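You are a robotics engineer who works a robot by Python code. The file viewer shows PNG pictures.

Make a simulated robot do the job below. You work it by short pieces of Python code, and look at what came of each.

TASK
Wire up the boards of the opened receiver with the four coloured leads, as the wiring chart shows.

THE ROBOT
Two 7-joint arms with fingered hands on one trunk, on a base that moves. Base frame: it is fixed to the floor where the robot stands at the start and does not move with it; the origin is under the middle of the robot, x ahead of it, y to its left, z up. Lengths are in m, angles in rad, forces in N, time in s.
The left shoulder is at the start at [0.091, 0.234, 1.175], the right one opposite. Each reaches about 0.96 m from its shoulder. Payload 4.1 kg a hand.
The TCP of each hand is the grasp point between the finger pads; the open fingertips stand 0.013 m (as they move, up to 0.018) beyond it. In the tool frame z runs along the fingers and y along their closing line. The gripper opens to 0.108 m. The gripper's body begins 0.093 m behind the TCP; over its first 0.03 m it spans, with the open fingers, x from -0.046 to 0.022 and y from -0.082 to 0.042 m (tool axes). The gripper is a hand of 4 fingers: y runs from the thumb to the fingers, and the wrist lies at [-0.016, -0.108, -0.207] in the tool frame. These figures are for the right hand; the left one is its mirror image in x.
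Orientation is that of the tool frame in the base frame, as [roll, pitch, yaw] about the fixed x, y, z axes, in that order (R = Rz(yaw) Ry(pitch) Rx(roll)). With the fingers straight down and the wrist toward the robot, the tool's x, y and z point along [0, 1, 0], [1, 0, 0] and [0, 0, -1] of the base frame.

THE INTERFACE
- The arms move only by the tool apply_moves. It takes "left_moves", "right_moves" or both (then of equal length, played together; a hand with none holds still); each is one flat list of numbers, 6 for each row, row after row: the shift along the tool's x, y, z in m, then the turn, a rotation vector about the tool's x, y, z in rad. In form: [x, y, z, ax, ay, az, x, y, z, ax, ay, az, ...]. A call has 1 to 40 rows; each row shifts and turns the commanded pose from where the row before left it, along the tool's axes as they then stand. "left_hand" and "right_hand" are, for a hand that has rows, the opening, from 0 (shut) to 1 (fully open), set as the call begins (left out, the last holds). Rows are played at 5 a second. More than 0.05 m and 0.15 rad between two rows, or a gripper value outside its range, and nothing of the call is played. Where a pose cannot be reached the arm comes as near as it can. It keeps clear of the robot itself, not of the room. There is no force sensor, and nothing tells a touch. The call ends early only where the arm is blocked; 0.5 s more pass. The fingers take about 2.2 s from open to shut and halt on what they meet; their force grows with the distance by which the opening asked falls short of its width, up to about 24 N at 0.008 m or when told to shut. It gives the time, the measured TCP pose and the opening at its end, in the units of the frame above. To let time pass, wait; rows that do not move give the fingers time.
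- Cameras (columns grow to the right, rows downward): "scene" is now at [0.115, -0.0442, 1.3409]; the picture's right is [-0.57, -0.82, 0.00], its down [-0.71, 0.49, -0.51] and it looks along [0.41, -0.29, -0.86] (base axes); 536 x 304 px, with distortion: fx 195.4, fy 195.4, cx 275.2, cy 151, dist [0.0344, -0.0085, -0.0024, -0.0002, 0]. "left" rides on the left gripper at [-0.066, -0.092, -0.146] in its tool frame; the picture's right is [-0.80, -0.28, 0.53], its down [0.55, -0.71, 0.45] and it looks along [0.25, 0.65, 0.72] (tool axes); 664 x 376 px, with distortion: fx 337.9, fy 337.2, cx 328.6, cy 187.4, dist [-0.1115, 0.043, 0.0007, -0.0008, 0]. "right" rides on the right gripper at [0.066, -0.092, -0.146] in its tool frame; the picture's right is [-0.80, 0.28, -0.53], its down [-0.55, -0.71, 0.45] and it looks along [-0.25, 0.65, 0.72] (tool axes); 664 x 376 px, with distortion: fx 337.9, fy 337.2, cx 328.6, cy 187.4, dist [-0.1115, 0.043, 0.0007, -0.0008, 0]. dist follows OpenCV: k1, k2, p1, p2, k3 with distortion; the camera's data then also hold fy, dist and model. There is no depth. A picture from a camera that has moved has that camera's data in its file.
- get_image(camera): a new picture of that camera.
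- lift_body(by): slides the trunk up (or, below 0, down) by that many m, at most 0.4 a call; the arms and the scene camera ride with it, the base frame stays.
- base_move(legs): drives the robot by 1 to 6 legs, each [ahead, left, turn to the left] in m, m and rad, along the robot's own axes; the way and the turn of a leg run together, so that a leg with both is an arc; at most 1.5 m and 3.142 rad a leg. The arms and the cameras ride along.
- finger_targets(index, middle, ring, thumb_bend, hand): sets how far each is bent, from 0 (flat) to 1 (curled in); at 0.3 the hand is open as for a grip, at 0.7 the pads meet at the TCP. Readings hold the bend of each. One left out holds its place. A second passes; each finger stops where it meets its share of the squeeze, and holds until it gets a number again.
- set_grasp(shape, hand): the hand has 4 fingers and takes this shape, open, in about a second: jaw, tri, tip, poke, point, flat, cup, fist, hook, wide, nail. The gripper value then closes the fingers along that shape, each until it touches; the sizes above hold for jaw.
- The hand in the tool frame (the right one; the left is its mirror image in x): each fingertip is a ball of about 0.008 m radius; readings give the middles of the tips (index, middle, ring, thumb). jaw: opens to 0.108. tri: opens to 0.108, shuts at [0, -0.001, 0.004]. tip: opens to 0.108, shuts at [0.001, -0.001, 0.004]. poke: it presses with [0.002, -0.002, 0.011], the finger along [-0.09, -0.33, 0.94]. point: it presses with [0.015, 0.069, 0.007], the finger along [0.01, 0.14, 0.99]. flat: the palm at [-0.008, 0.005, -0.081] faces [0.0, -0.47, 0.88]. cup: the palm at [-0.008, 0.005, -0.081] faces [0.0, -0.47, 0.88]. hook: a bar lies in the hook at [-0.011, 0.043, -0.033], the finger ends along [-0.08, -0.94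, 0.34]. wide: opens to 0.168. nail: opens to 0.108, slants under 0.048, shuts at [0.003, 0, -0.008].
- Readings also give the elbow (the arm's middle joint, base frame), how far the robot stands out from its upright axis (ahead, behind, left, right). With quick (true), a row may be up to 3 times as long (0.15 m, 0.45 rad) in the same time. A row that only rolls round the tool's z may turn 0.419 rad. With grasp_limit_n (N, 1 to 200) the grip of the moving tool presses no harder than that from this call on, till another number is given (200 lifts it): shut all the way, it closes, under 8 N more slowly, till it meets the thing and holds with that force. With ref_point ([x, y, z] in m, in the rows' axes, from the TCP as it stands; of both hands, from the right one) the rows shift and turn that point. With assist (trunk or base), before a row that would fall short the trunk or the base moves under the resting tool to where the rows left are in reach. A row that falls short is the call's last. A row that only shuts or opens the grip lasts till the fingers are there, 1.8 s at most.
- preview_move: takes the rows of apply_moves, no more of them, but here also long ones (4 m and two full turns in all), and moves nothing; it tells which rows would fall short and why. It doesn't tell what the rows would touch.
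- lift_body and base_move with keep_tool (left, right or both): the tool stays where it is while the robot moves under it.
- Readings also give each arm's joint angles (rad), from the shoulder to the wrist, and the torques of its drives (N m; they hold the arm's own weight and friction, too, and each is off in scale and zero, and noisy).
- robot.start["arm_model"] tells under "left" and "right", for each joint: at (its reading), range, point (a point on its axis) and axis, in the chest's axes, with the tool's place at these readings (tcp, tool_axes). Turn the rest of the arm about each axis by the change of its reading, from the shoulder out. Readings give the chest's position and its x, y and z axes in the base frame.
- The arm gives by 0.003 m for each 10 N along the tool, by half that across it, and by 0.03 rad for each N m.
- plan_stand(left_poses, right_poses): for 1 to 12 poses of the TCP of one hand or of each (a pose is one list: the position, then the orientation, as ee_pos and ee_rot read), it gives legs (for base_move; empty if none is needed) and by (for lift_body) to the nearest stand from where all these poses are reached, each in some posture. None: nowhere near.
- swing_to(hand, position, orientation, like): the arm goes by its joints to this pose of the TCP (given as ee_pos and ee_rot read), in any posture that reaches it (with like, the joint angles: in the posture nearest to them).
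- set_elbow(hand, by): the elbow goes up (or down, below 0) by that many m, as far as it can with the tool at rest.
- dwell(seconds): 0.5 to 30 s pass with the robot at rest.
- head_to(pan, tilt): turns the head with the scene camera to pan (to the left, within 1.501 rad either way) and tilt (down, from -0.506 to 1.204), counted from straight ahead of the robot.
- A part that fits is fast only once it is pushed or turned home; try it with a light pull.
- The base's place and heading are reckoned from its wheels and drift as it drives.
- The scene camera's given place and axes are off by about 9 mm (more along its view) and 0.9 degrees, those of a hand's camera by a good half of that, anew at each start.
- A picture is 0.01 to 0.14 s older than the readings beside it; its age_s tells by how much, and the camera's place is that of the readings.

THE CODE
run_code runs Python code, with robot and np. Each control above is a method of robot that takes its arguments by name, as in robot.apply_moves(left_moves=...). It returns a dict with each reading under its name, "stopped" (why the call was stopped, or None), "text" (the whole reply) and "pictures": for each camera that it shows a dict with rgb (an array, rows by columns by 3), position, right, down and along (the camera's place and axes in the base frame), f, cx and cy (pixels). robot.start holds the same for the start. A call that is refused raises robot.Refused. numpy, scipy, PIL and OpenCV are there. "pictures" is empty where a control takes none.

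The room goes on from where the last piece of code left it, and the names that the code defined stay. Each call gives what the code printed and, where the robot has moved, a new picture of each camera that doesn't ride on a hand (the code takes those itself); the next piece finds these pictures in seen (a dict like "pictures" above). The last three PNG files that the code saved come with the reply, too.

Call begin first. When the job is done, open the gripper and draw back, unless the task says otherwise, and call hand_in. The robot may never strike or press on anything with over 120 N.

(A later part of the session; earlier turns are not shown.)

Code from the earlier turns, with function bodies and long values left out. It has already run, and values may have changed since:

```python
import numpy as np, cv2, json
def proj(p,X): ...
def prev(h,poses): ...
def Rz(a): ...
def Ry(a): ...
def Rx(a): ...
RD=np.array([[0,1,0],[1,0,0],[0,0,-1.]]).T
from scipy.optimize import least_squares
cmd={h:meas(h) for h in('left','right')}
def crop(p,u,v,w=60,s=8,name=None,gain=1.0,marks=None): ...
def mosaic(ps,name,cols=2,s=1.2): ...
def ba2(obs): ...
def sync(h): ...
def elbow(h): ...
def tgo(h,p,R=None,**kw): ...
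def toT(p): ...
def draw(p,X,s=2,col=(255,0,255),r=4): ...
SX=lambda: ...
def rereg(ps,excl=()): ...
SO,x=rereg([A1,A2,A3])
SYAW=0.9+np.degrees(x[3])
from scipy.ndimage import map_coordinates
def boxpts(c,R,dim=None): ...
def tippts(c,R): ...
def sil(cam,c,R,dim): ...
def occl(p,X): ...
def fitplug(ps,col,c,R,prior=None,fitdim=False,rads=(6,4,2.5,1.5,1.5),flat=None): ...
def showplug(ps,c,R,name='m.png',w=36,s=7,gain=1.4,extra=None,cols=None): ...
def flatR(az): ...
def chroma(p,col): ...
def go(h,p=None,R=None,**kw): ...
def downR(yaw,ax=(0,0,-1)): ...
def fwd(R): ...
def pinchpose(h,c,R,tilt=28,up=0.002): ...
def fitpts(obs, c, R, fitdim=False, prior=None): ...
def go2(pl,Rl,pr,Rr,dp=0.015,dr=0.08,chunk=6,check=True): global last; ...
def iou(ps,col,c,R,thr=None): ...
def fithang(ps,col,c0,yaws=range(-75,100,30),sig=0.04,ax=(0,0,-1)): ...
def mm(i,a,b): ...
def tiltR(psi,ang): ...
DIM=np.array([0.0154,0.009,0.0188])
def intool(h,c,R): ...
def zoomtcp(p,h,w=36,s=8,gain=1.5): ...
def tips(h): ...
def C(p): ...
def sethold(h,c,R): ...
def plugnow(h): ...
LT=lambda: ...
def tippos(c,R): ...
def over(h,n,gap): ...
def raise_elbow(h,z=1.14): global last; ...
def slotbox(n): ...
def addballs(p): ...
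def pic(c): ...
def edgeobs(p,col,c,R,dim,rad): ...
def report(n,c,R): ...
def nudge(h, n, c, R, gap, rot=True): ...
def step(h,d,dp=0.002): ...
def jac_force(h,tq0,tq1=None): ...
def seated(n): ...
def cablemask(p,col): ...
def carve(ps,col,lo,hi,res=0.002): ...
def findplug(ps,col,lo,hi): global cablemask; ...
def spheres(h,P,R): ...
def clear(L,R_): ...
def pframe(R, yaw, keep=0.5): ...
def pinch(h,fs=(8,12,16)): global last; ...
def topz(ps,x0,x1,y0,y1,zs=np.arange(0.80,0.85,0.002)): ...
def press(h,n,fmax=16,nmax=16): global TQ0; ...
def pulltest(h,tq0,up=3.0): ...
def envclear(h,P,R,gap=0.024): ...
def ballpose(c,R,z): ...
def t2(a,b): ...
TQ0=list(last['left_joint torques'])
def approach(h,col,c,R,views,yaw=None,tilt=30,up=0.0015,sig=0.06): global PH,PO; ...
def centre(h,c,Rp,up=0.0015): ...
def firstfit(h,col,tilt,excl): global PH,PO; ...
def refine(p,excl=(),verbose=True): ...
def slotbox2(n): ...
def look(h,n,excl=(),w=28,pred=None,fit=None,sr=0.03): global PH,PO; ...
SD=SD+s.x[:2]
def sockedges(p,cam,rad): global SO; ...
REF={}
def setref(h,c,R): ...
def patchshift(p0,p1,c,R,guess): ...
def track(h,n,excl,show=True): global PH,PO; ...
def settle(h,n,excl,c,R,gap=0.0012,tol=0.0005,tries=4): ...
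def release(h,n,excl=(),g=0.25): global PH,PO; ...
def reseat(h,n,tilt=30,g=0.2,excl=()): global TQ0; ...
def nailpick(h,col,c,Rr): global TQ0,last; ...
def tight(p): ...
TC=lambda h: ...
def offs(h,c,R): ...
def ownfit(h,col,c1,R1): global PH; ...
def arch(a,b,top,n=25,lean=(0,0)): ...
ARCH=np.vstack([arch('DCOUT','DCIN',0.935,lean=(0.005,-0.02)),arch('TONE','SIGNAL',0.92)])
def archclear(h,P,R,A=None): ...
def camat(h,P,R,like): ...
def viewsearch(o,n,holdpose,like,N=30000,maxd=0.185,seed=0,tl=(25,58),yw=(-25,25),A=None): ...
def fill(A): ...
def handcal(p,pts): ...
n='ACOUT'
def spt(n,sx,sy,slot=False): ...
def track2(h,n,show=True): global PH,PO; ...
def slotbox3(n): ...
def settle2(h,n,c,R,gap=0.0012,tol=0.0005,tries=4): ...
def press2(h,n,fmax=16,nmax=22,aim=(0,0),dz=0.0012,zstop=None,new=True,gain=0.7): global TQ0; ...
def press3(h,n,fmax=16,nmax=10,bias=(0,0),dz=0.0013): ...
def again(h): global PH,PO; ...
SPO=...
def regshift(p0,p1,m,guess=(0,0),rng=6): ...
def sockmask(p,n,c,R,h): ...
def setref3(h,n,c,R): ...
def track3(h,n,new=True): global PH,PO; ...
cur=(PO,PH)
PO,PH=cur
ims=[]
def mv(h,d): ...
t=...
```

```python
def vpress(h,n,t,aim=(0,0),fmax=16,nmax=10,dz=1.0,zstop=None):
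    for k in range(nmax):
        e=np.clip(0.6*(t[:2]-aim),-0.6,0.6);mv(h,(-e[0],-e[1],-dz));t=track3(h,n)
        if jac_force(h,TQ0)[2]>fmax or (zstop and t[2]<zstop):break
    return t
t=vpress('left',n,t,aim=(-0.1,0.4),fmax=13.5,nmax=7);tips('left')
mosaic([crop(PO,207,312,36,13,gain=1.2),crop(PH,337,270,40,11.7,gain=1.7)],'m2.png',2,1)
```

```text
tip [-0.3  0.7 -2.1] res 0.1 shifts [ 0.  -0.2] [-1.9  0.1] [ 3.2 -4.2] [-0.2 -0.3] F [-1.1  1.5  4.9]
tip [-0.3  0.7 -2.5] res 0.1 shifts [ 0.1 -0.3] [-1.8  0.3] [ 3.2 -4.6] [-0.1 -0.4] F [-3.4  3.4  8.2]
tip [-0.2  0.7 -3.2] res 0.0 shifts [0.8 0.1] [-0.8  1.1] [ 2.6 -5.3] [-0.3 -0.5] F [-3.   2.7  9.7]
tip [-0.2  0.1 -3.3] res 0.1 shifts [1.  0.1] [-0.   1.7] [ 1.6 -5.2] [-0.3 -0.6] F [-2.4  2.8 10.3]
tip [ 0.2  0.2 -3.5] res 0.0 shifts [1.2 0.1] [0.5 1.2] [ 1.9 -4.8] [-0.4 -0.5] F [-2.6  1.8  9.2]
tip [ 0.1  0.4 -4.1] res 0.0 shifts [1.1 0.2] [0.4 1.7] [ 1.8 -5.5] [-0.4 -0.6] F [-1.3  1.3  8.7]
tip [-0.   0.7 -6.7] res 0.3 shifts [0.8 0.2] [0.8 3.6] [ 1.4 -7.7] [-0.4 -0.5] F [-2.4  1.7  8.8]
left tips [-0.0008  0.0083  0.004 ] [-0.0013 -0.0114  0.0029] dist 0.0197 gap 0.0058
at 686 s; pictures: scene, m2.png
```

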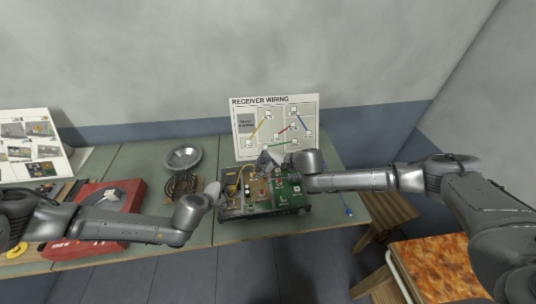

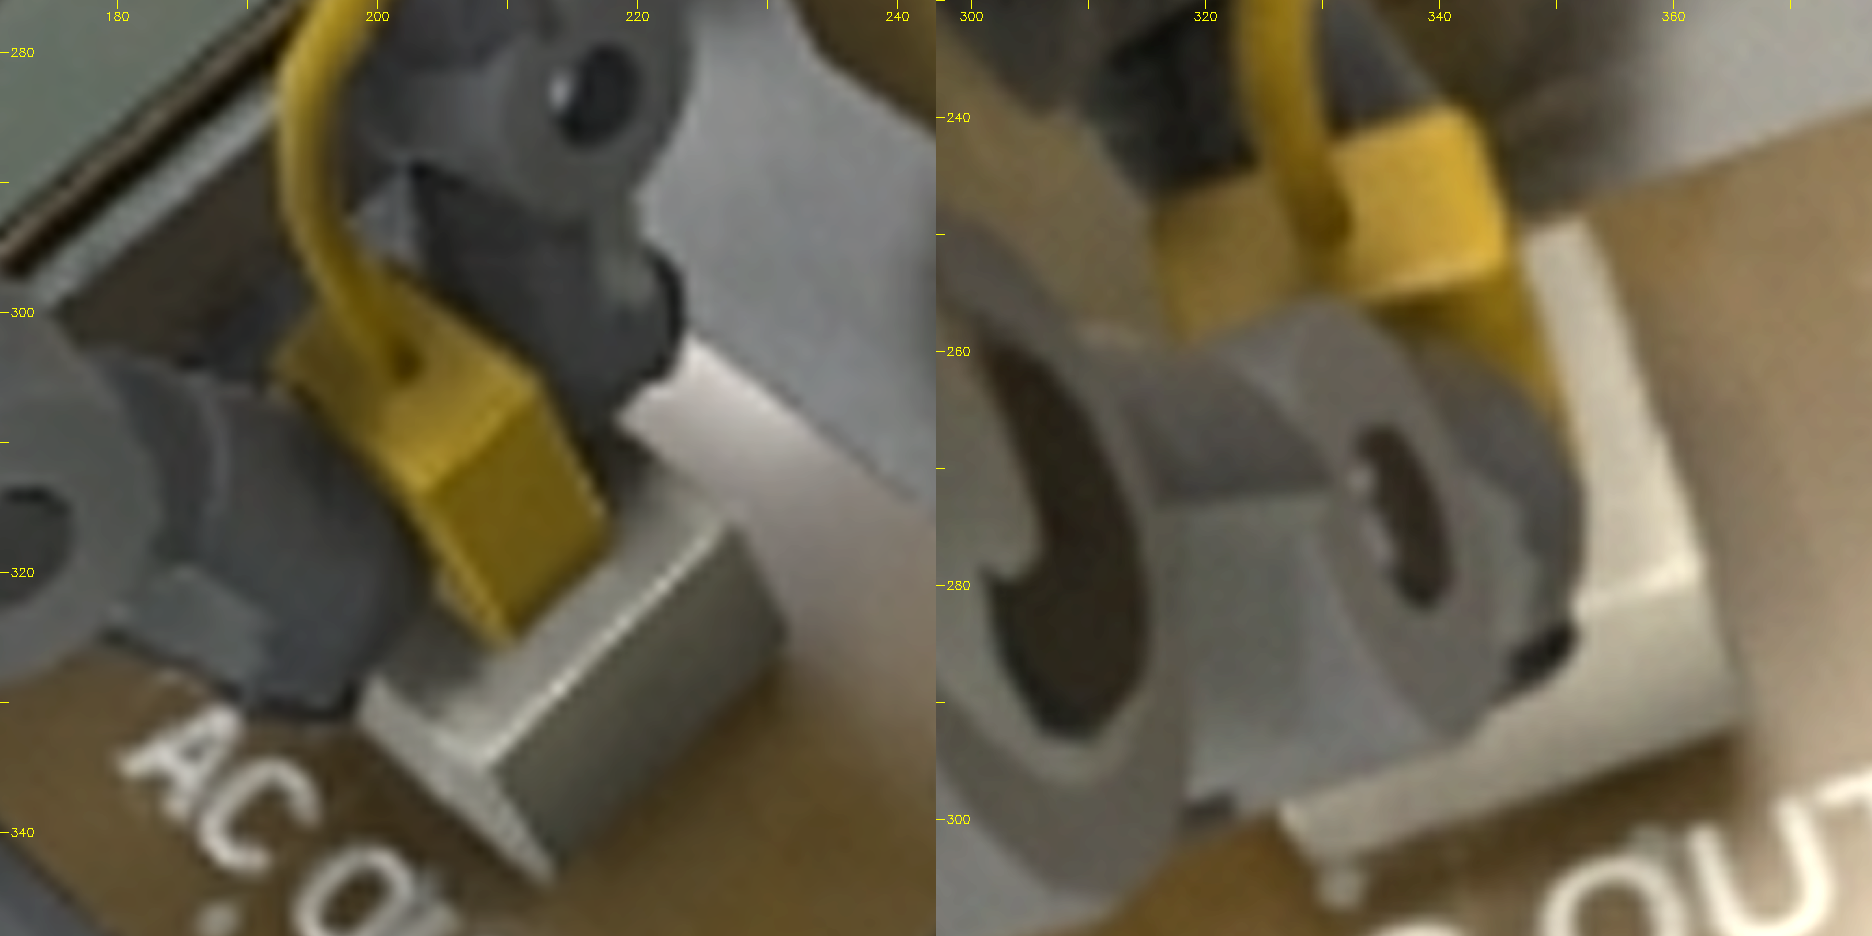

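```python
t=vpress('left',n,t,aim=(0,0.6),fmax=17,nmax=7);tips('left')
z0=cmd['left'][0][2]
for d in (3,3,2,1.5,1.5):
    mv('left',(0,0,d));t=track3('left',n)
    if jac_force('left',TQ0)[2]<-3.5:break
mosaic([crop(PO,207,312,36,13,gain=1.2),crop(PH,337,270,40,11.7,gain=1.7)],'m2.png',2,1)
```

```text
tip [ 0.1  0.7 -7. ] res 0.4 shifts [0.9 0.1] [1.1 3.9] [ 1.3 -7.9] [-0.4 -0.6] F [-1.1  2.   8.4]
tip [-0.   0.9 -7.1] res 0.4 shifts [ 1.2 -0.1] [1.1 3.7] [ 1.4 -8.4] [-0.7 -0.7] F [-2.3  2.4 10.5]
tip [ 0.1  0.9 -7.3] res 0.5 shifts [ 1.4 -0.1] [1.5 3.8] [ 1.1 -8.5] [-1.  -0.9] F [-2.9  4.1 12.8]
tip [ 0.1  1.  -7. ] res 0.5 shifts [1.3 0.1] [1.3 3.8] [ 1.1 -8.5] [-1.2 -1.1] F [-3.5  4.3 13.4]
tip [ 0.2  1.  -7.2] res 0.7 shifts [ 1.4 -0.1] [1.5 3.8] [ 1.1 -8.5] [-1.3 -1.2] F [-2.3  3.7 14. ]
tip [ 0.1  0.9 -7.2] res 0.6 shifts [ 1.6 -0.2] [1.7 3.7] [ 0.8 -8.7] [-1.4 -1.2] F [-6.1  6.  19.6]
left tips [-0.0008  0.0083  0.004 ] [-0.0013 -0.0114  0.0029] dist 0.0197 gap 0.0056
tip [ 0.1  1.  -7. ] res 0.5 shifts [1.2 0.3] [1.2 3.9] [ 1.1 -7.9] [-1.2 -0.5] F [-3.4  5.  12.7]
tip [-0.   0.8 -7. ] res 0.4 shifts [1.2 0.5] [1.2 4.3] [ 1.1 -7.7] [-1.  -0.2] F [-0.8  5.1  5.1]
tip [ 0.   0.9 -7.2] res 0.4 shifts [0.7 0.3] [0.8 4.1] [ 1.3 -7.7] [-0.8 -0.1] F [-2.9  5.8  5.3]
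tip [ 0.1  0.9 -7.3] res 0.4 shifts [0.7 0.4] [0.8 4.3] [ 1.4 -7.6] [-0.6  0. ] F [-0.4  3.6  0.1]
tip [-0.   0.7 -7.2] res 0.4 shifts [0.5 0.5] [0.6 4.5] [ 1.3 -7.2] [-0.3  0.4] F [-0.3  3.6 -3.7]
at 694 s; pictures: scene, m2.png
```

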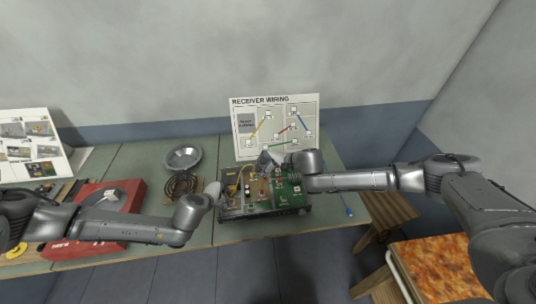

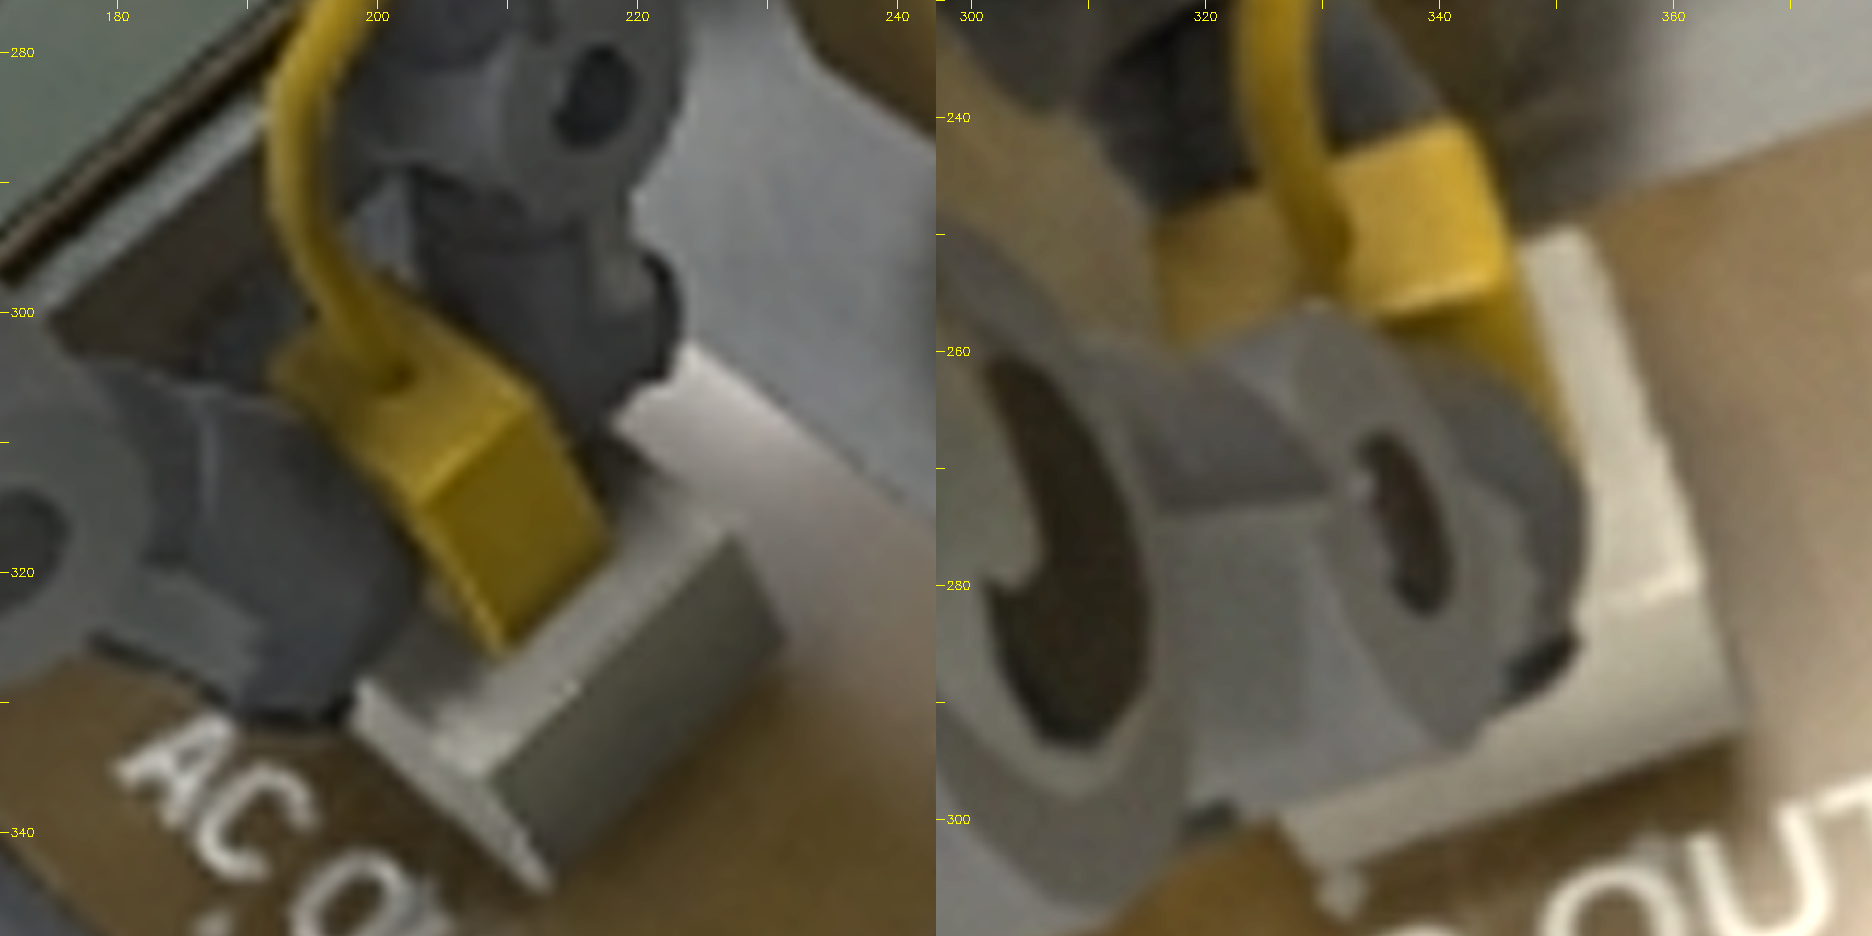

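```python
mv('left',(0,1.5,-2.5));print(jac_force('left',TQ0))
go('left',grip=0.25,quiet=True);go('left',grip=0.25,quiet=True);tips('left')
sync('left');go('left',cmd['left'][0]+[0,0.012,0.022],dp=0.006,quiet=True)
go('left',cmd['left'][0]+[0,0.03,0.035],dp=0.01)
last=robot.dwell(seconds=0.5)
DONE=['DCOUT','DCIN','TONE','SIGNAL','ACOUT']
again('left');handcal(PO,SPO[:2]);refine(PH,DONE)
showplug([PO,PH],*seated('ACOUT'),w=32,s=7,name='m2.png');mosaic([PH,PO],'m.png',2,1.4);tips('right')
```

```text
[1.6067 1.4855 0.2151]
left tips [-0.0004  0.0208  0.0044] [ 0.0012 -0.0217  0.0037] dist 0.0425 gap 0.0293
left t=700.4 p [ 0.3229 -0.0083  0.8775] err(mm) [ 0.3  0.7 -1.6] rot err [-0.     0.002 -0.001] gap 0.0293 stopped None
before [ 1.4 -1.4  2.7 -2.1]
after [-0.6  0.3  0.7 -0.4] [ 0.2  0.  -1.6 -0.2 10.7  7.9]
left ['ACIN'] [0.5] edges {'ACOUT': 12, 'ACIN': 20, 'TONE': 9, 'DCOUT': 3, 'DCIN': 4, 'SPK': 3} med 0.12 dx [ 1.3 -0.3  1.7 -1.7  1.7  2.2]
right tips [0.0028 0.0111 0.005 ] [ 0.0011 -0.0093  0.0044] dist 0.0205 gap 0.0029
at 701 s; pictures: scene, m2.png, m.png
```

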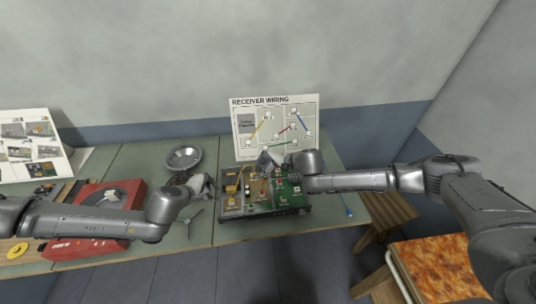

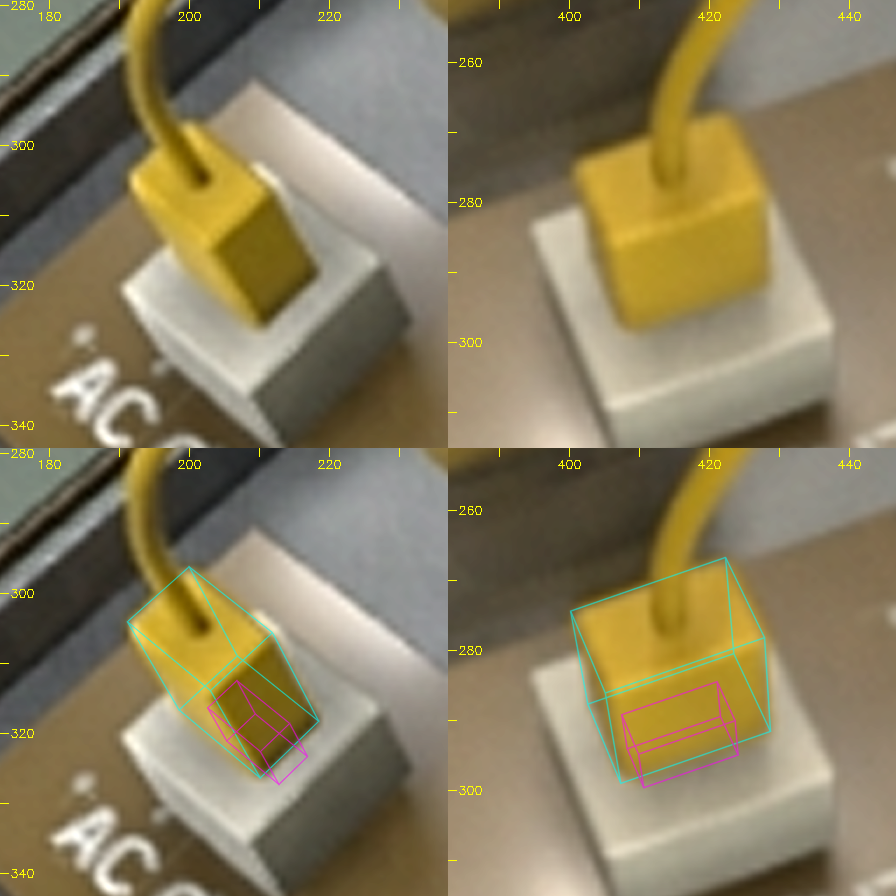

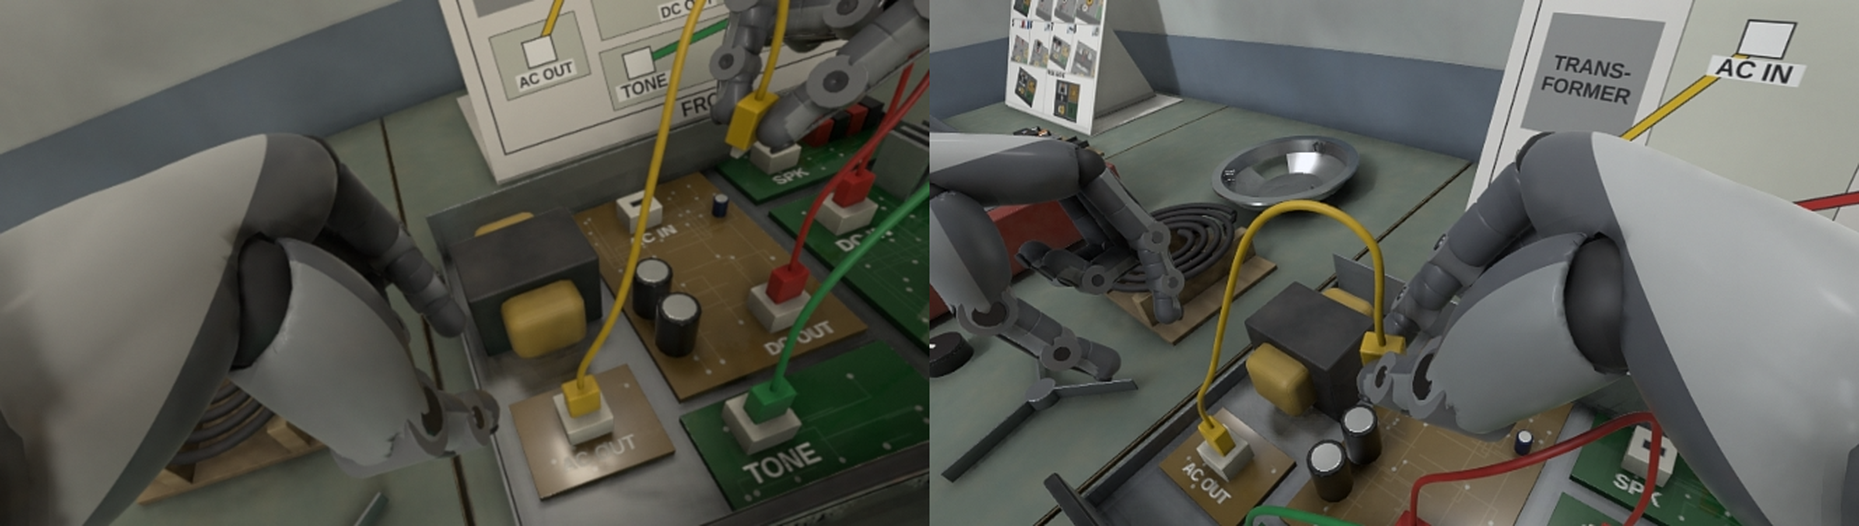

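```python
n='ACIN'
YARCH=arch('ACOUT','ACIN',0.925)
hp=over('right',n,-0.007);sp,rr=spheres('right',*hp)
d=np.linalg.norm(sp[:,None]-ARCH[None],axis=2)-rr[:,None]
for i in range(len(sp)):
    if d[i].min()<0.005:print(i,sp[i],rr[i],round(d[i].min(),3),ARCH[d[i].argmin()])
VS=viewsearch('left',n,over('right',n,0.0),PH,N=30000,A=fill(YARCH),maxd=0.3,tl=(25,62),yw=(-25,30))
```

```text
14 [ 0.417  -0.2332  0.9114] 0.038 0.001 [ 0.3904 -0.261   0.9091]
15 [ 0.3865 -0.2535  0.9332] 0.042 -0.036 [ 0.3838 -0.2519  0.9284]
2.82 [ 0.4818 -0.0823  0.8699] {'ti': 59, 'ya': 20, 'pi': -9, 'D': np.float64(0.258), 'el': 42, 'az': 13, 'uv': array([390., 320.]), 'cl': 0.059, 'ac': 0.055, 'ec': 0.025}
2.77 [ 0.5045 -0.0397  0.869 ] {'ti': 60, 'ya': 16, 'pi': -7, 'D': np.float64(0.286), 'el': 37, 'az': 6, 'uv': array([442., 329.]), 'cl': 0.103, 'ac': 0.101, 'ec': 0.025}
2.77 [ 0.4968 -0.0416  0.8612] {'ti': 57, 'ya': 9, 'pi': -6, 'D': np.float64(0.272), 'el': 39, 'az': 12, 'uv': array([453., 329.]), 'cl': 0.096, 'ac': 0.092, 'ec': 0.018}
2.75 [ 0.5092 -0.0628  0.8585] {'ti': 61, 'ya': 23, 'pi': 0, 'D': np.float64(0.271), 'el': 40, 'az': -3, 'uv': array([425., 318.]), 'cl': 0.082, 'ac': 0.087, 'ec': 0.017}
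2.74 [0.5306 0.0071 0.8559] {'ti': 41, 'ya': 6, 'pi': -10, 'D': np.float64(0.278), 'el': 40, 'az': 8, 'uv': array([591., 328.]), 'cl': 0.147, 'ac': 0.149, 'ec': 0.021}
2.74 [ 0.4782 -0.0691  0.8618] {'ti': 53, 'ya': 11, 'pi': -10, 'D': np.float64(0.254), 'el': 42, 'az': 22, 'uv': array([421., 311.]), 'cl': 0.07, 'ac': 0.06, 'ec': 0.016}
at 701 s; pictures: none, as the robot has not moved
```

```python
PLc=np.array([0.492,-0.05,0.878]);RLc=Rz(-16)@Ry(-5)@Rx(-55)@RD
print(proj(camat('left',PLc,RLc,PH),SO[n]),envclear('left',PLc,RLc),archclear('left',PLc,RLc,YARCH),clear((PLc,RLc),over('right',n,0.03)))
sync('left');sync('right')
Rm=Rz(-8)@Rx(-40)@RD
print(prev('left',[([0.36,0.02,0.92],Rm),(PLc+[0,0.05,0.04],RLc),(PLc,RLc)])['text'][:150])
tgo('left',np.array([0.36,0.02,0.92]),Rm,dp=0.015,dr=0.08,grip=0.15,quiet=True)
tgo('left',PLc+[0,0.05,0.04],RLc,dp=0.015,dr=0.08,quiet=True);print(elbow('left'))
pr,Rr=over('right',n,0.014)
tgo('right',np.array([0.41,-0.145,0.935]),Rz(8)@Ry(-3)@Rx(38)@RD,dp=0.008,dr=0.05,quiet=True)
tgo('right',pr+[0,0.005,0.05],Rr,dp=0.008,dr=0.05);tips('right')
tgo('left',PLc,RLc,dp=0.012);print(elbow('left'))
last=robot.dwell(seconds=0.5)
B1=pic('left');B2=pic('right');mosaic([B1,B2],'m.png',2,1.4)
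```

```text
[[422.9973 322.945 ]] {} 0.08999911354636955 (0.086, (0, 0))
every row is in reach
left fingertips at the last pose, as now bent (base frame): [[0.505, 0.101, 0.879], [0.476, 0.15, 0.901], [0.474, 0.168, 0.891],
[0.1223 0.2856 1.1498]
right t=711.7 p [ 0.4488 -0.1466  0.894 ] err(mm) [-0.   0.3  0. ] rot err [-0.004  0.     0.001] gap 0.0031 stopped None
right tips [0.0028 0.0111 0.005 ] [ 0.0011 -0.0093  0.0044] dist 0.0205 gap 0.0031
left t=714.2 p [ 0.4912 -0.051   0.8796] err(mm) [-0.8 -1.   1.6] rot err [0.005 0.004 0.002] gap 0.0146 stopped None
[0.1324 0.2468 1.1198]
at 715 s; pictures: scene, m.png
```

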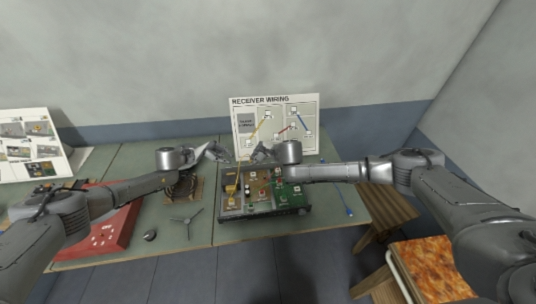

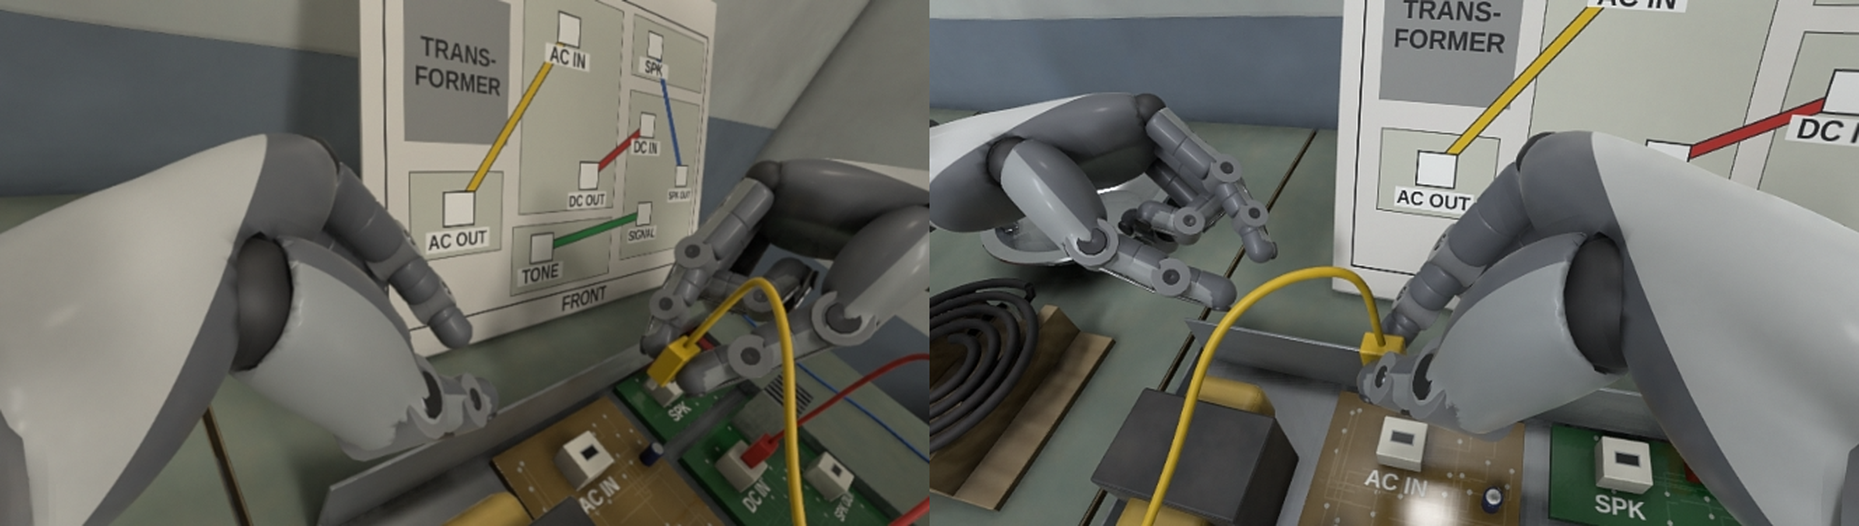

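```python
refine(B1,DONE);refine(B2,DONE)
tgo('right',over('right',n,0.025)[0],over('right',n,0.025)[1],dp=0.006,quiet=True)
go('right',*over('right',n,0.009),dp=0.004,grip=0.0,grasp_limit_n=13);last=robot.dwell(seconds=0.6);tips('right')
PO=pic('left');PH=pic('right');refine(PO,DONE+[n]);refine(PH,DONE+[n])
mosaic([PO,PH],'m.png',2,1.4)
uo=np.round(proj(C(PO),SO[n]+[0,0,0.012])[0]);uh=np.round(proj(C(PH),SO[n]+[0,0,0.012])[0]);print(uo,uh)
mosaic([crop(PO,*uo,36,13,gain=1.5),crop(PH,*uh,52,9,gain=1.3)],'m2.png',2,1)
```

```text
left ['ACIN', 'SPKOUT'] [0.4 0.1] edges {'ACIN': 28, 'SPK': 5, 'SPKOUT': 25} med 0.16 dx [ 1.5 -0.2  1.6  0.4  0.2  2.2]
right ['ACIN', 'SPK'] [0.1 0. ] edges {'ACIN': 19, 'SPK': 28} med 0.19 dx [ 0.7  1.1 -0.5 -1.6  3.5  2.4]
right t=718.9 p [ 0.4465 -0.1525  0.8408] err(mm) [-2.3 -0.7  1.8] rot err [-0.009  0.001  0.001] gap 0.0021 stopped None
right tips [0.0028 0.0111 0.005 ] [ 0.0008 -0.0092  0.0046] dist 0.0204 gap 0.0021
left ['SPKOUT'] [0.1] edges {'ACIN': 18, 'SPK': 11, 'SPKOUT': 22} med 0.25 dx [ 1.1 -0.8  1.3  0.6  1.3  4.2]
right [] [] edges {'ACIN': 2, 'SPK': 13} med 0.20 dx [ 0.9  2.2 -0.4 -1.2  2.3  0.8]
[429. 315.] [326. 267.]
at 719 s; pictures: scene, m.png, m2.png
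```

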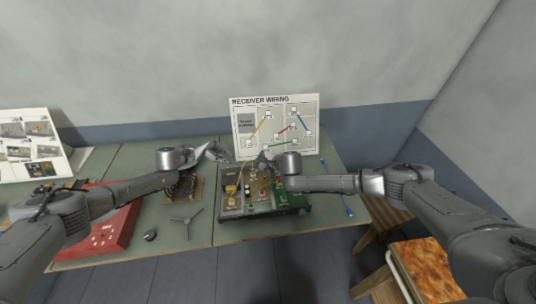

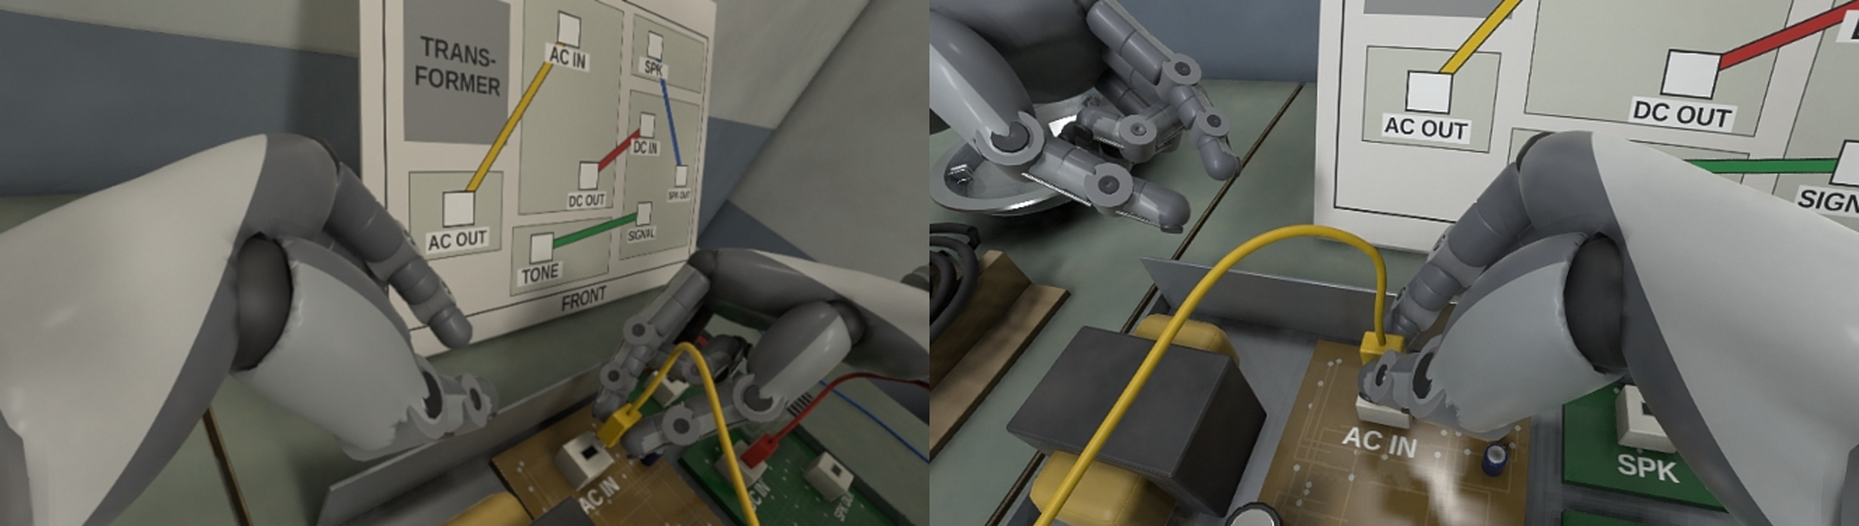

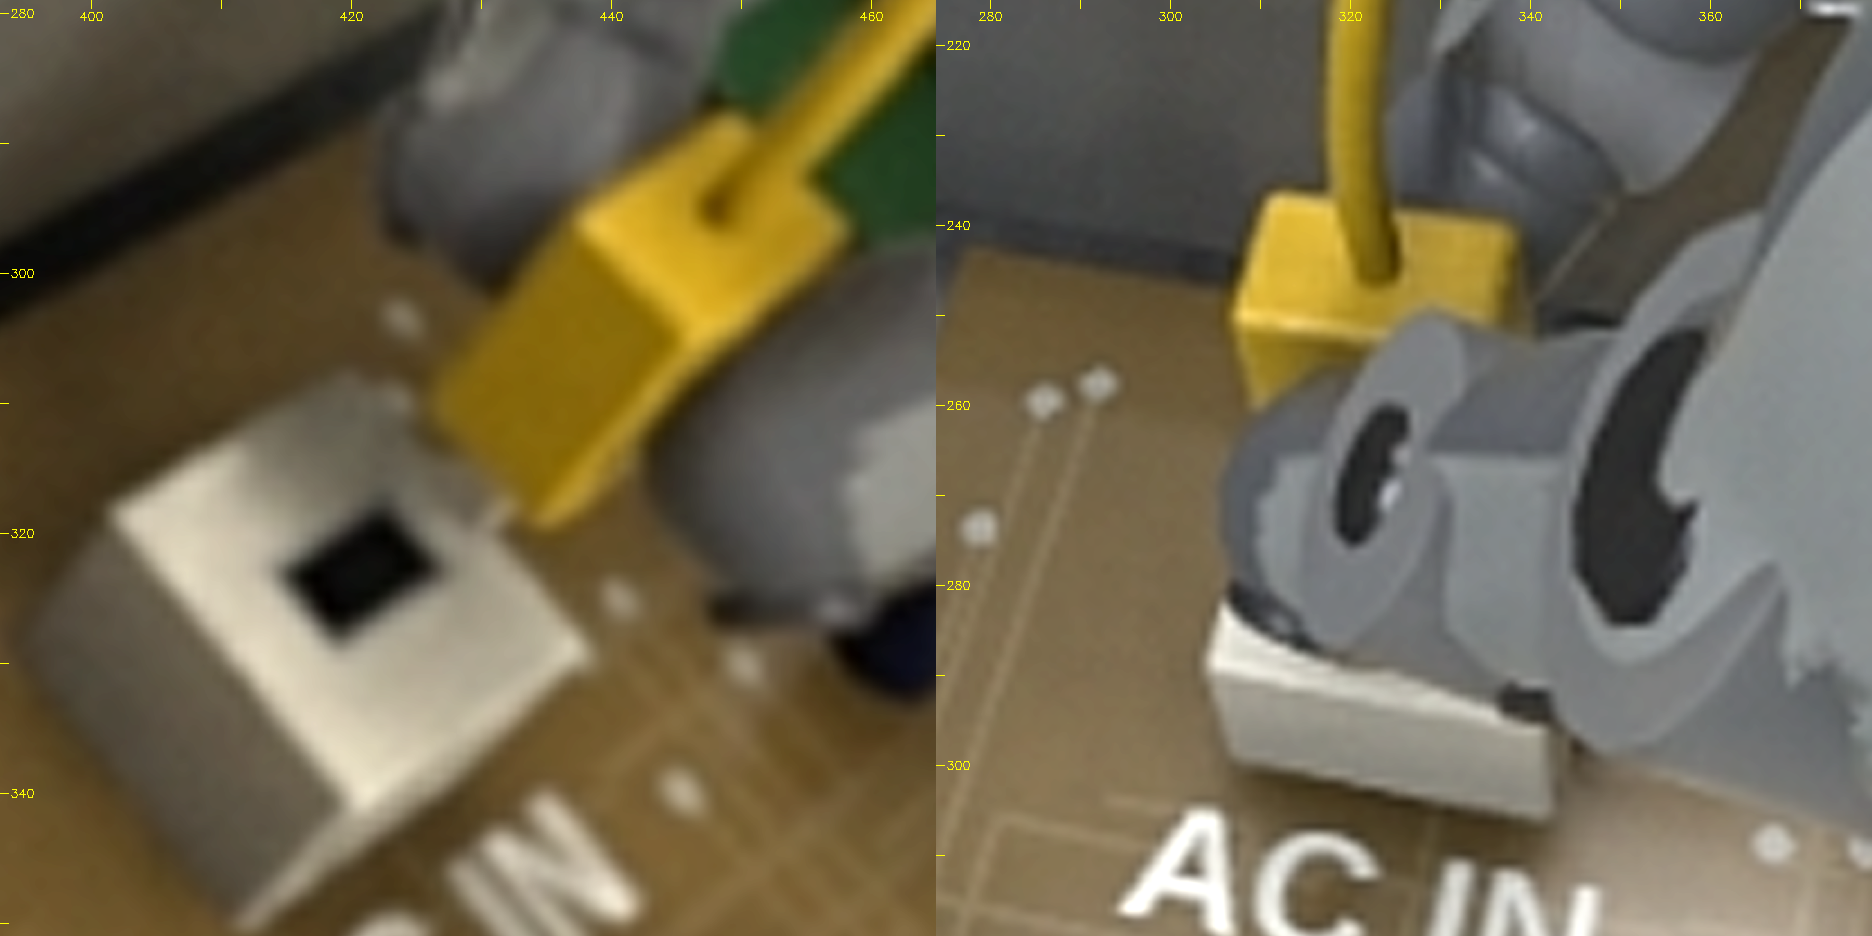

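```python
handcal(PO,[(spt(n,1,1),400.9,319),(spt(n,1,-1),419.9,341.5),(spt(n,-1,-1),439,329.8),(spt(n,-1,1),419.8,307.5),(spt(n,1,1,1),414.3,323.2),(spt(n,1,-1,1),419.2,328.8),(spt(n,-1,-1,1),427.4,322.8),(spt(n,-1,1,1),422.6,317.1)])
handcal(PH,[(spt(n,1,-1),303.7,288.9),(spt(n,-1,-1),343.3,295.9)])
c,R=fitpts([(PO,(1,1,-1),437.2,296.1),(PO,(1,-1,-1),446.1,305.2),(PO,(-1,-1,-1),458.8,296.8),(PO,(-1,1,-1),449.5,287.3),(PO,(1,1,1),425.9,310.5),(PO,(1,-1,1),434.5,320.2),(PH,(1,1,-1),310.9,236.1),(PH,(1,-1,-1),306.7,250.6),(PH,(-1,1,-1),338.7,239.7)],*plugnow('right'))
report(n,c,R);report(n,*plugnow('right'));print(offs('right',c,R))
showplug([PO,PH],c,R,w=44,s=7,extra=[slotbox(n),slotbox3(n)])
```

```text
before [ 1.3 -0.2  1.3  1.   0.  -0.1  0.6  0.3  0.4  0.4  0.4  0.7  0.5  1.1
  0.5  1. ]
after [ 0.7 -0.7  0.6  0.4 -0.6 -0.7  0.  -0.2 -0.3 -0.2 -0.3  0.2 -0.1  0.6
 -0.1  0.5] [ 1.7 -0.4  1.5  0.3  1.1  4.5]
before [ 0.1  0.3 -1.3  1.1]
after [ 0.6 -0.3 -0.6  0.4] [ 0.5  2.9  0.5 -1.6  2.6  2.5]
res [-0.1  0.4  0.3  1.2 -0.1  0.4  0.1  0.5 -0.   0.   0.  -0.   0.2 -0.1
  0.1 -0.7  0.3 -1. ] 
c [ 0.4485 -0.1483  0.8367] axis [-0.0127 -0.0964 -0.9953] width [-0.0329  0.9948 -0.0959] dim [0.0154 0.009  0.0188]
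tip-slot mm [-2.  -2.9 11.6] rot deg [-5.5  0.8  1. ]
tip-slot mm [-2.3 -0.7 11. ] rot deg [-0.5  0.1  0.1]
[-0.8942 -3.0154 -1.5865]
at 719 s; pictures: m.png
```

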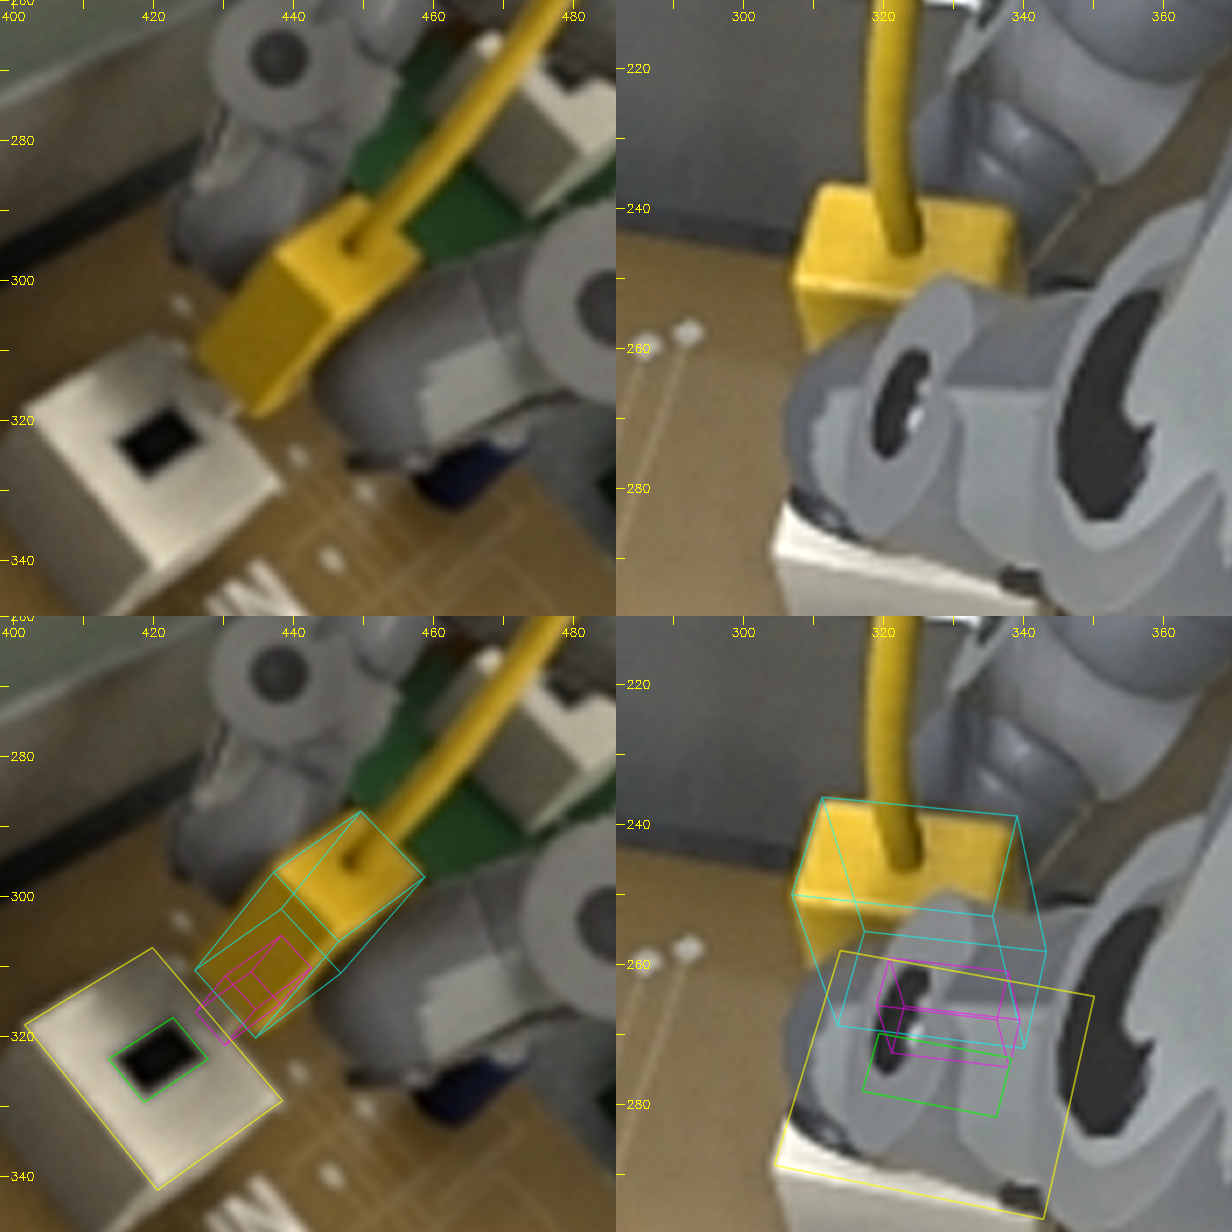

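```python
def edgeprior(es,extra=None):
    def f(c,R):
        r=[]
        for p,(sx,sy),u,v in es:
            a,b=proj(C(p),[c+R@(np.array([sx,sy,z])*DIM/2) for z in(-1,1)]);d=(b-a)/np.linalg.norm(b-a);r.append(((u-a[0])*d[1]-(v-a[1])*d[0])/0.25)
        return np.r_[r,extra(c,R) if extra else []]
    return f
ob=[(PO,(1,1,-1),437.2,296.1),(PO,(1,-1,-1),446.1,305.2),(PO,(-1,-1,-1),458.8,296.8),(PO,(-1,1,-1),449.5,287.3),(PO,(1,1,1),425.9,310.5),(PO,(1,-1,1),434.5,320.2),(PH,(1,1,-1),310.9,236.1),(PH,(1,-1,-1),306.7,250.6),(PH,(-1,1,-1),338.7,239.7)]
c,R=fitpts(ob,c,R,prior=edgeprior([(PH,(1,-1),306.8,251),(PH,(1,-1),309.2,260.4),(PH,(-1,1),340.3,250.6),(PH,(-1,1),338.8,241)]))
report(n,c,R)
showplug([PO,PH],c,R,w=24,s=13,extra=[slotbox(n),slotbox3(n)])
```

```text
res [ 0.2  0.2  0.7  1.  -0.1  0.6 -0.   0.8 -0.2  0.5 -0.1  0.4 -0.2 -0.5
 -0.4 -1.2  0.  -0.7] 
c [ 0.4483 -0.1477  0.8369] axis [-0.0234 -0.0549 -0.9982] width [-0.032   0.998  -0.0541] dim [0.0154 0.009  0.0188]
tip-slot mm [-2.4 -1.6 11.7] rot deg [-3.1  1.4  1. ]
at 719 s; pictures: m.png
```

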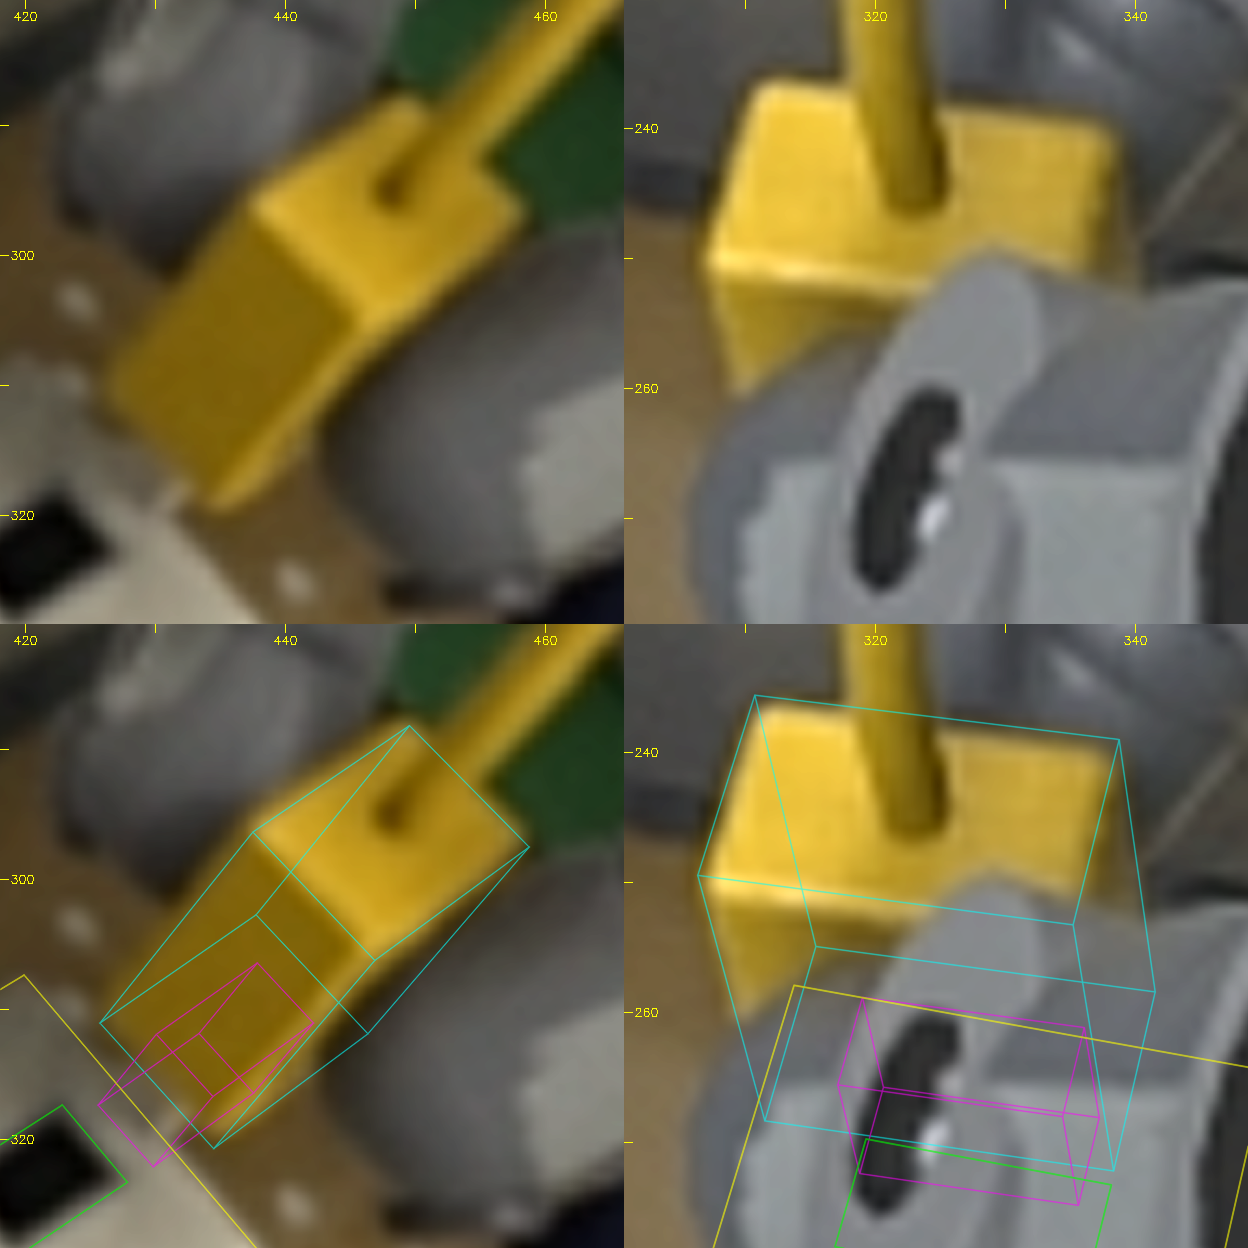

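```python
TQ0=list(last['right_joint torques'])
setref3('right',n,c,R);print([m.sum() for m in REF['right']['masks']])
mv('right',(2.4,1.6,-4));t=track3('right',n)
mv('right',(-t[0],-t[1],3-t[2]));t=track3('right',n)
uo=np.array([424,318]);uh=np.array([324,265])
def two(): mosaic([crop(PO,*uo,36,13,gain=1.5),crop(PH,*uh,40,11.7,gain=1.3)],'m2.png',2,1)
two();mosaic([PO,PH],'m.png',2,1.4)
```

```text
[np.int64(1128), np.int64(124)]
tip [0.1 0.2 8.6] res 0.0 shifts [0.1 0.1] [-5.9  0.7] [1.5 1.8] [-0.1  0. ] F [ 0.3  0.5 -0.5]
tip [ 0.6 -0.3  2.3] res 0.3 shifts [-0.1  0.2] [-10.6   5.2] [ 0.  -2.5] [ 0.1 -0.1] F [ 0.8  0.7 -0.3]
at 721 s; pictures: scene, m2.png, m.png
```

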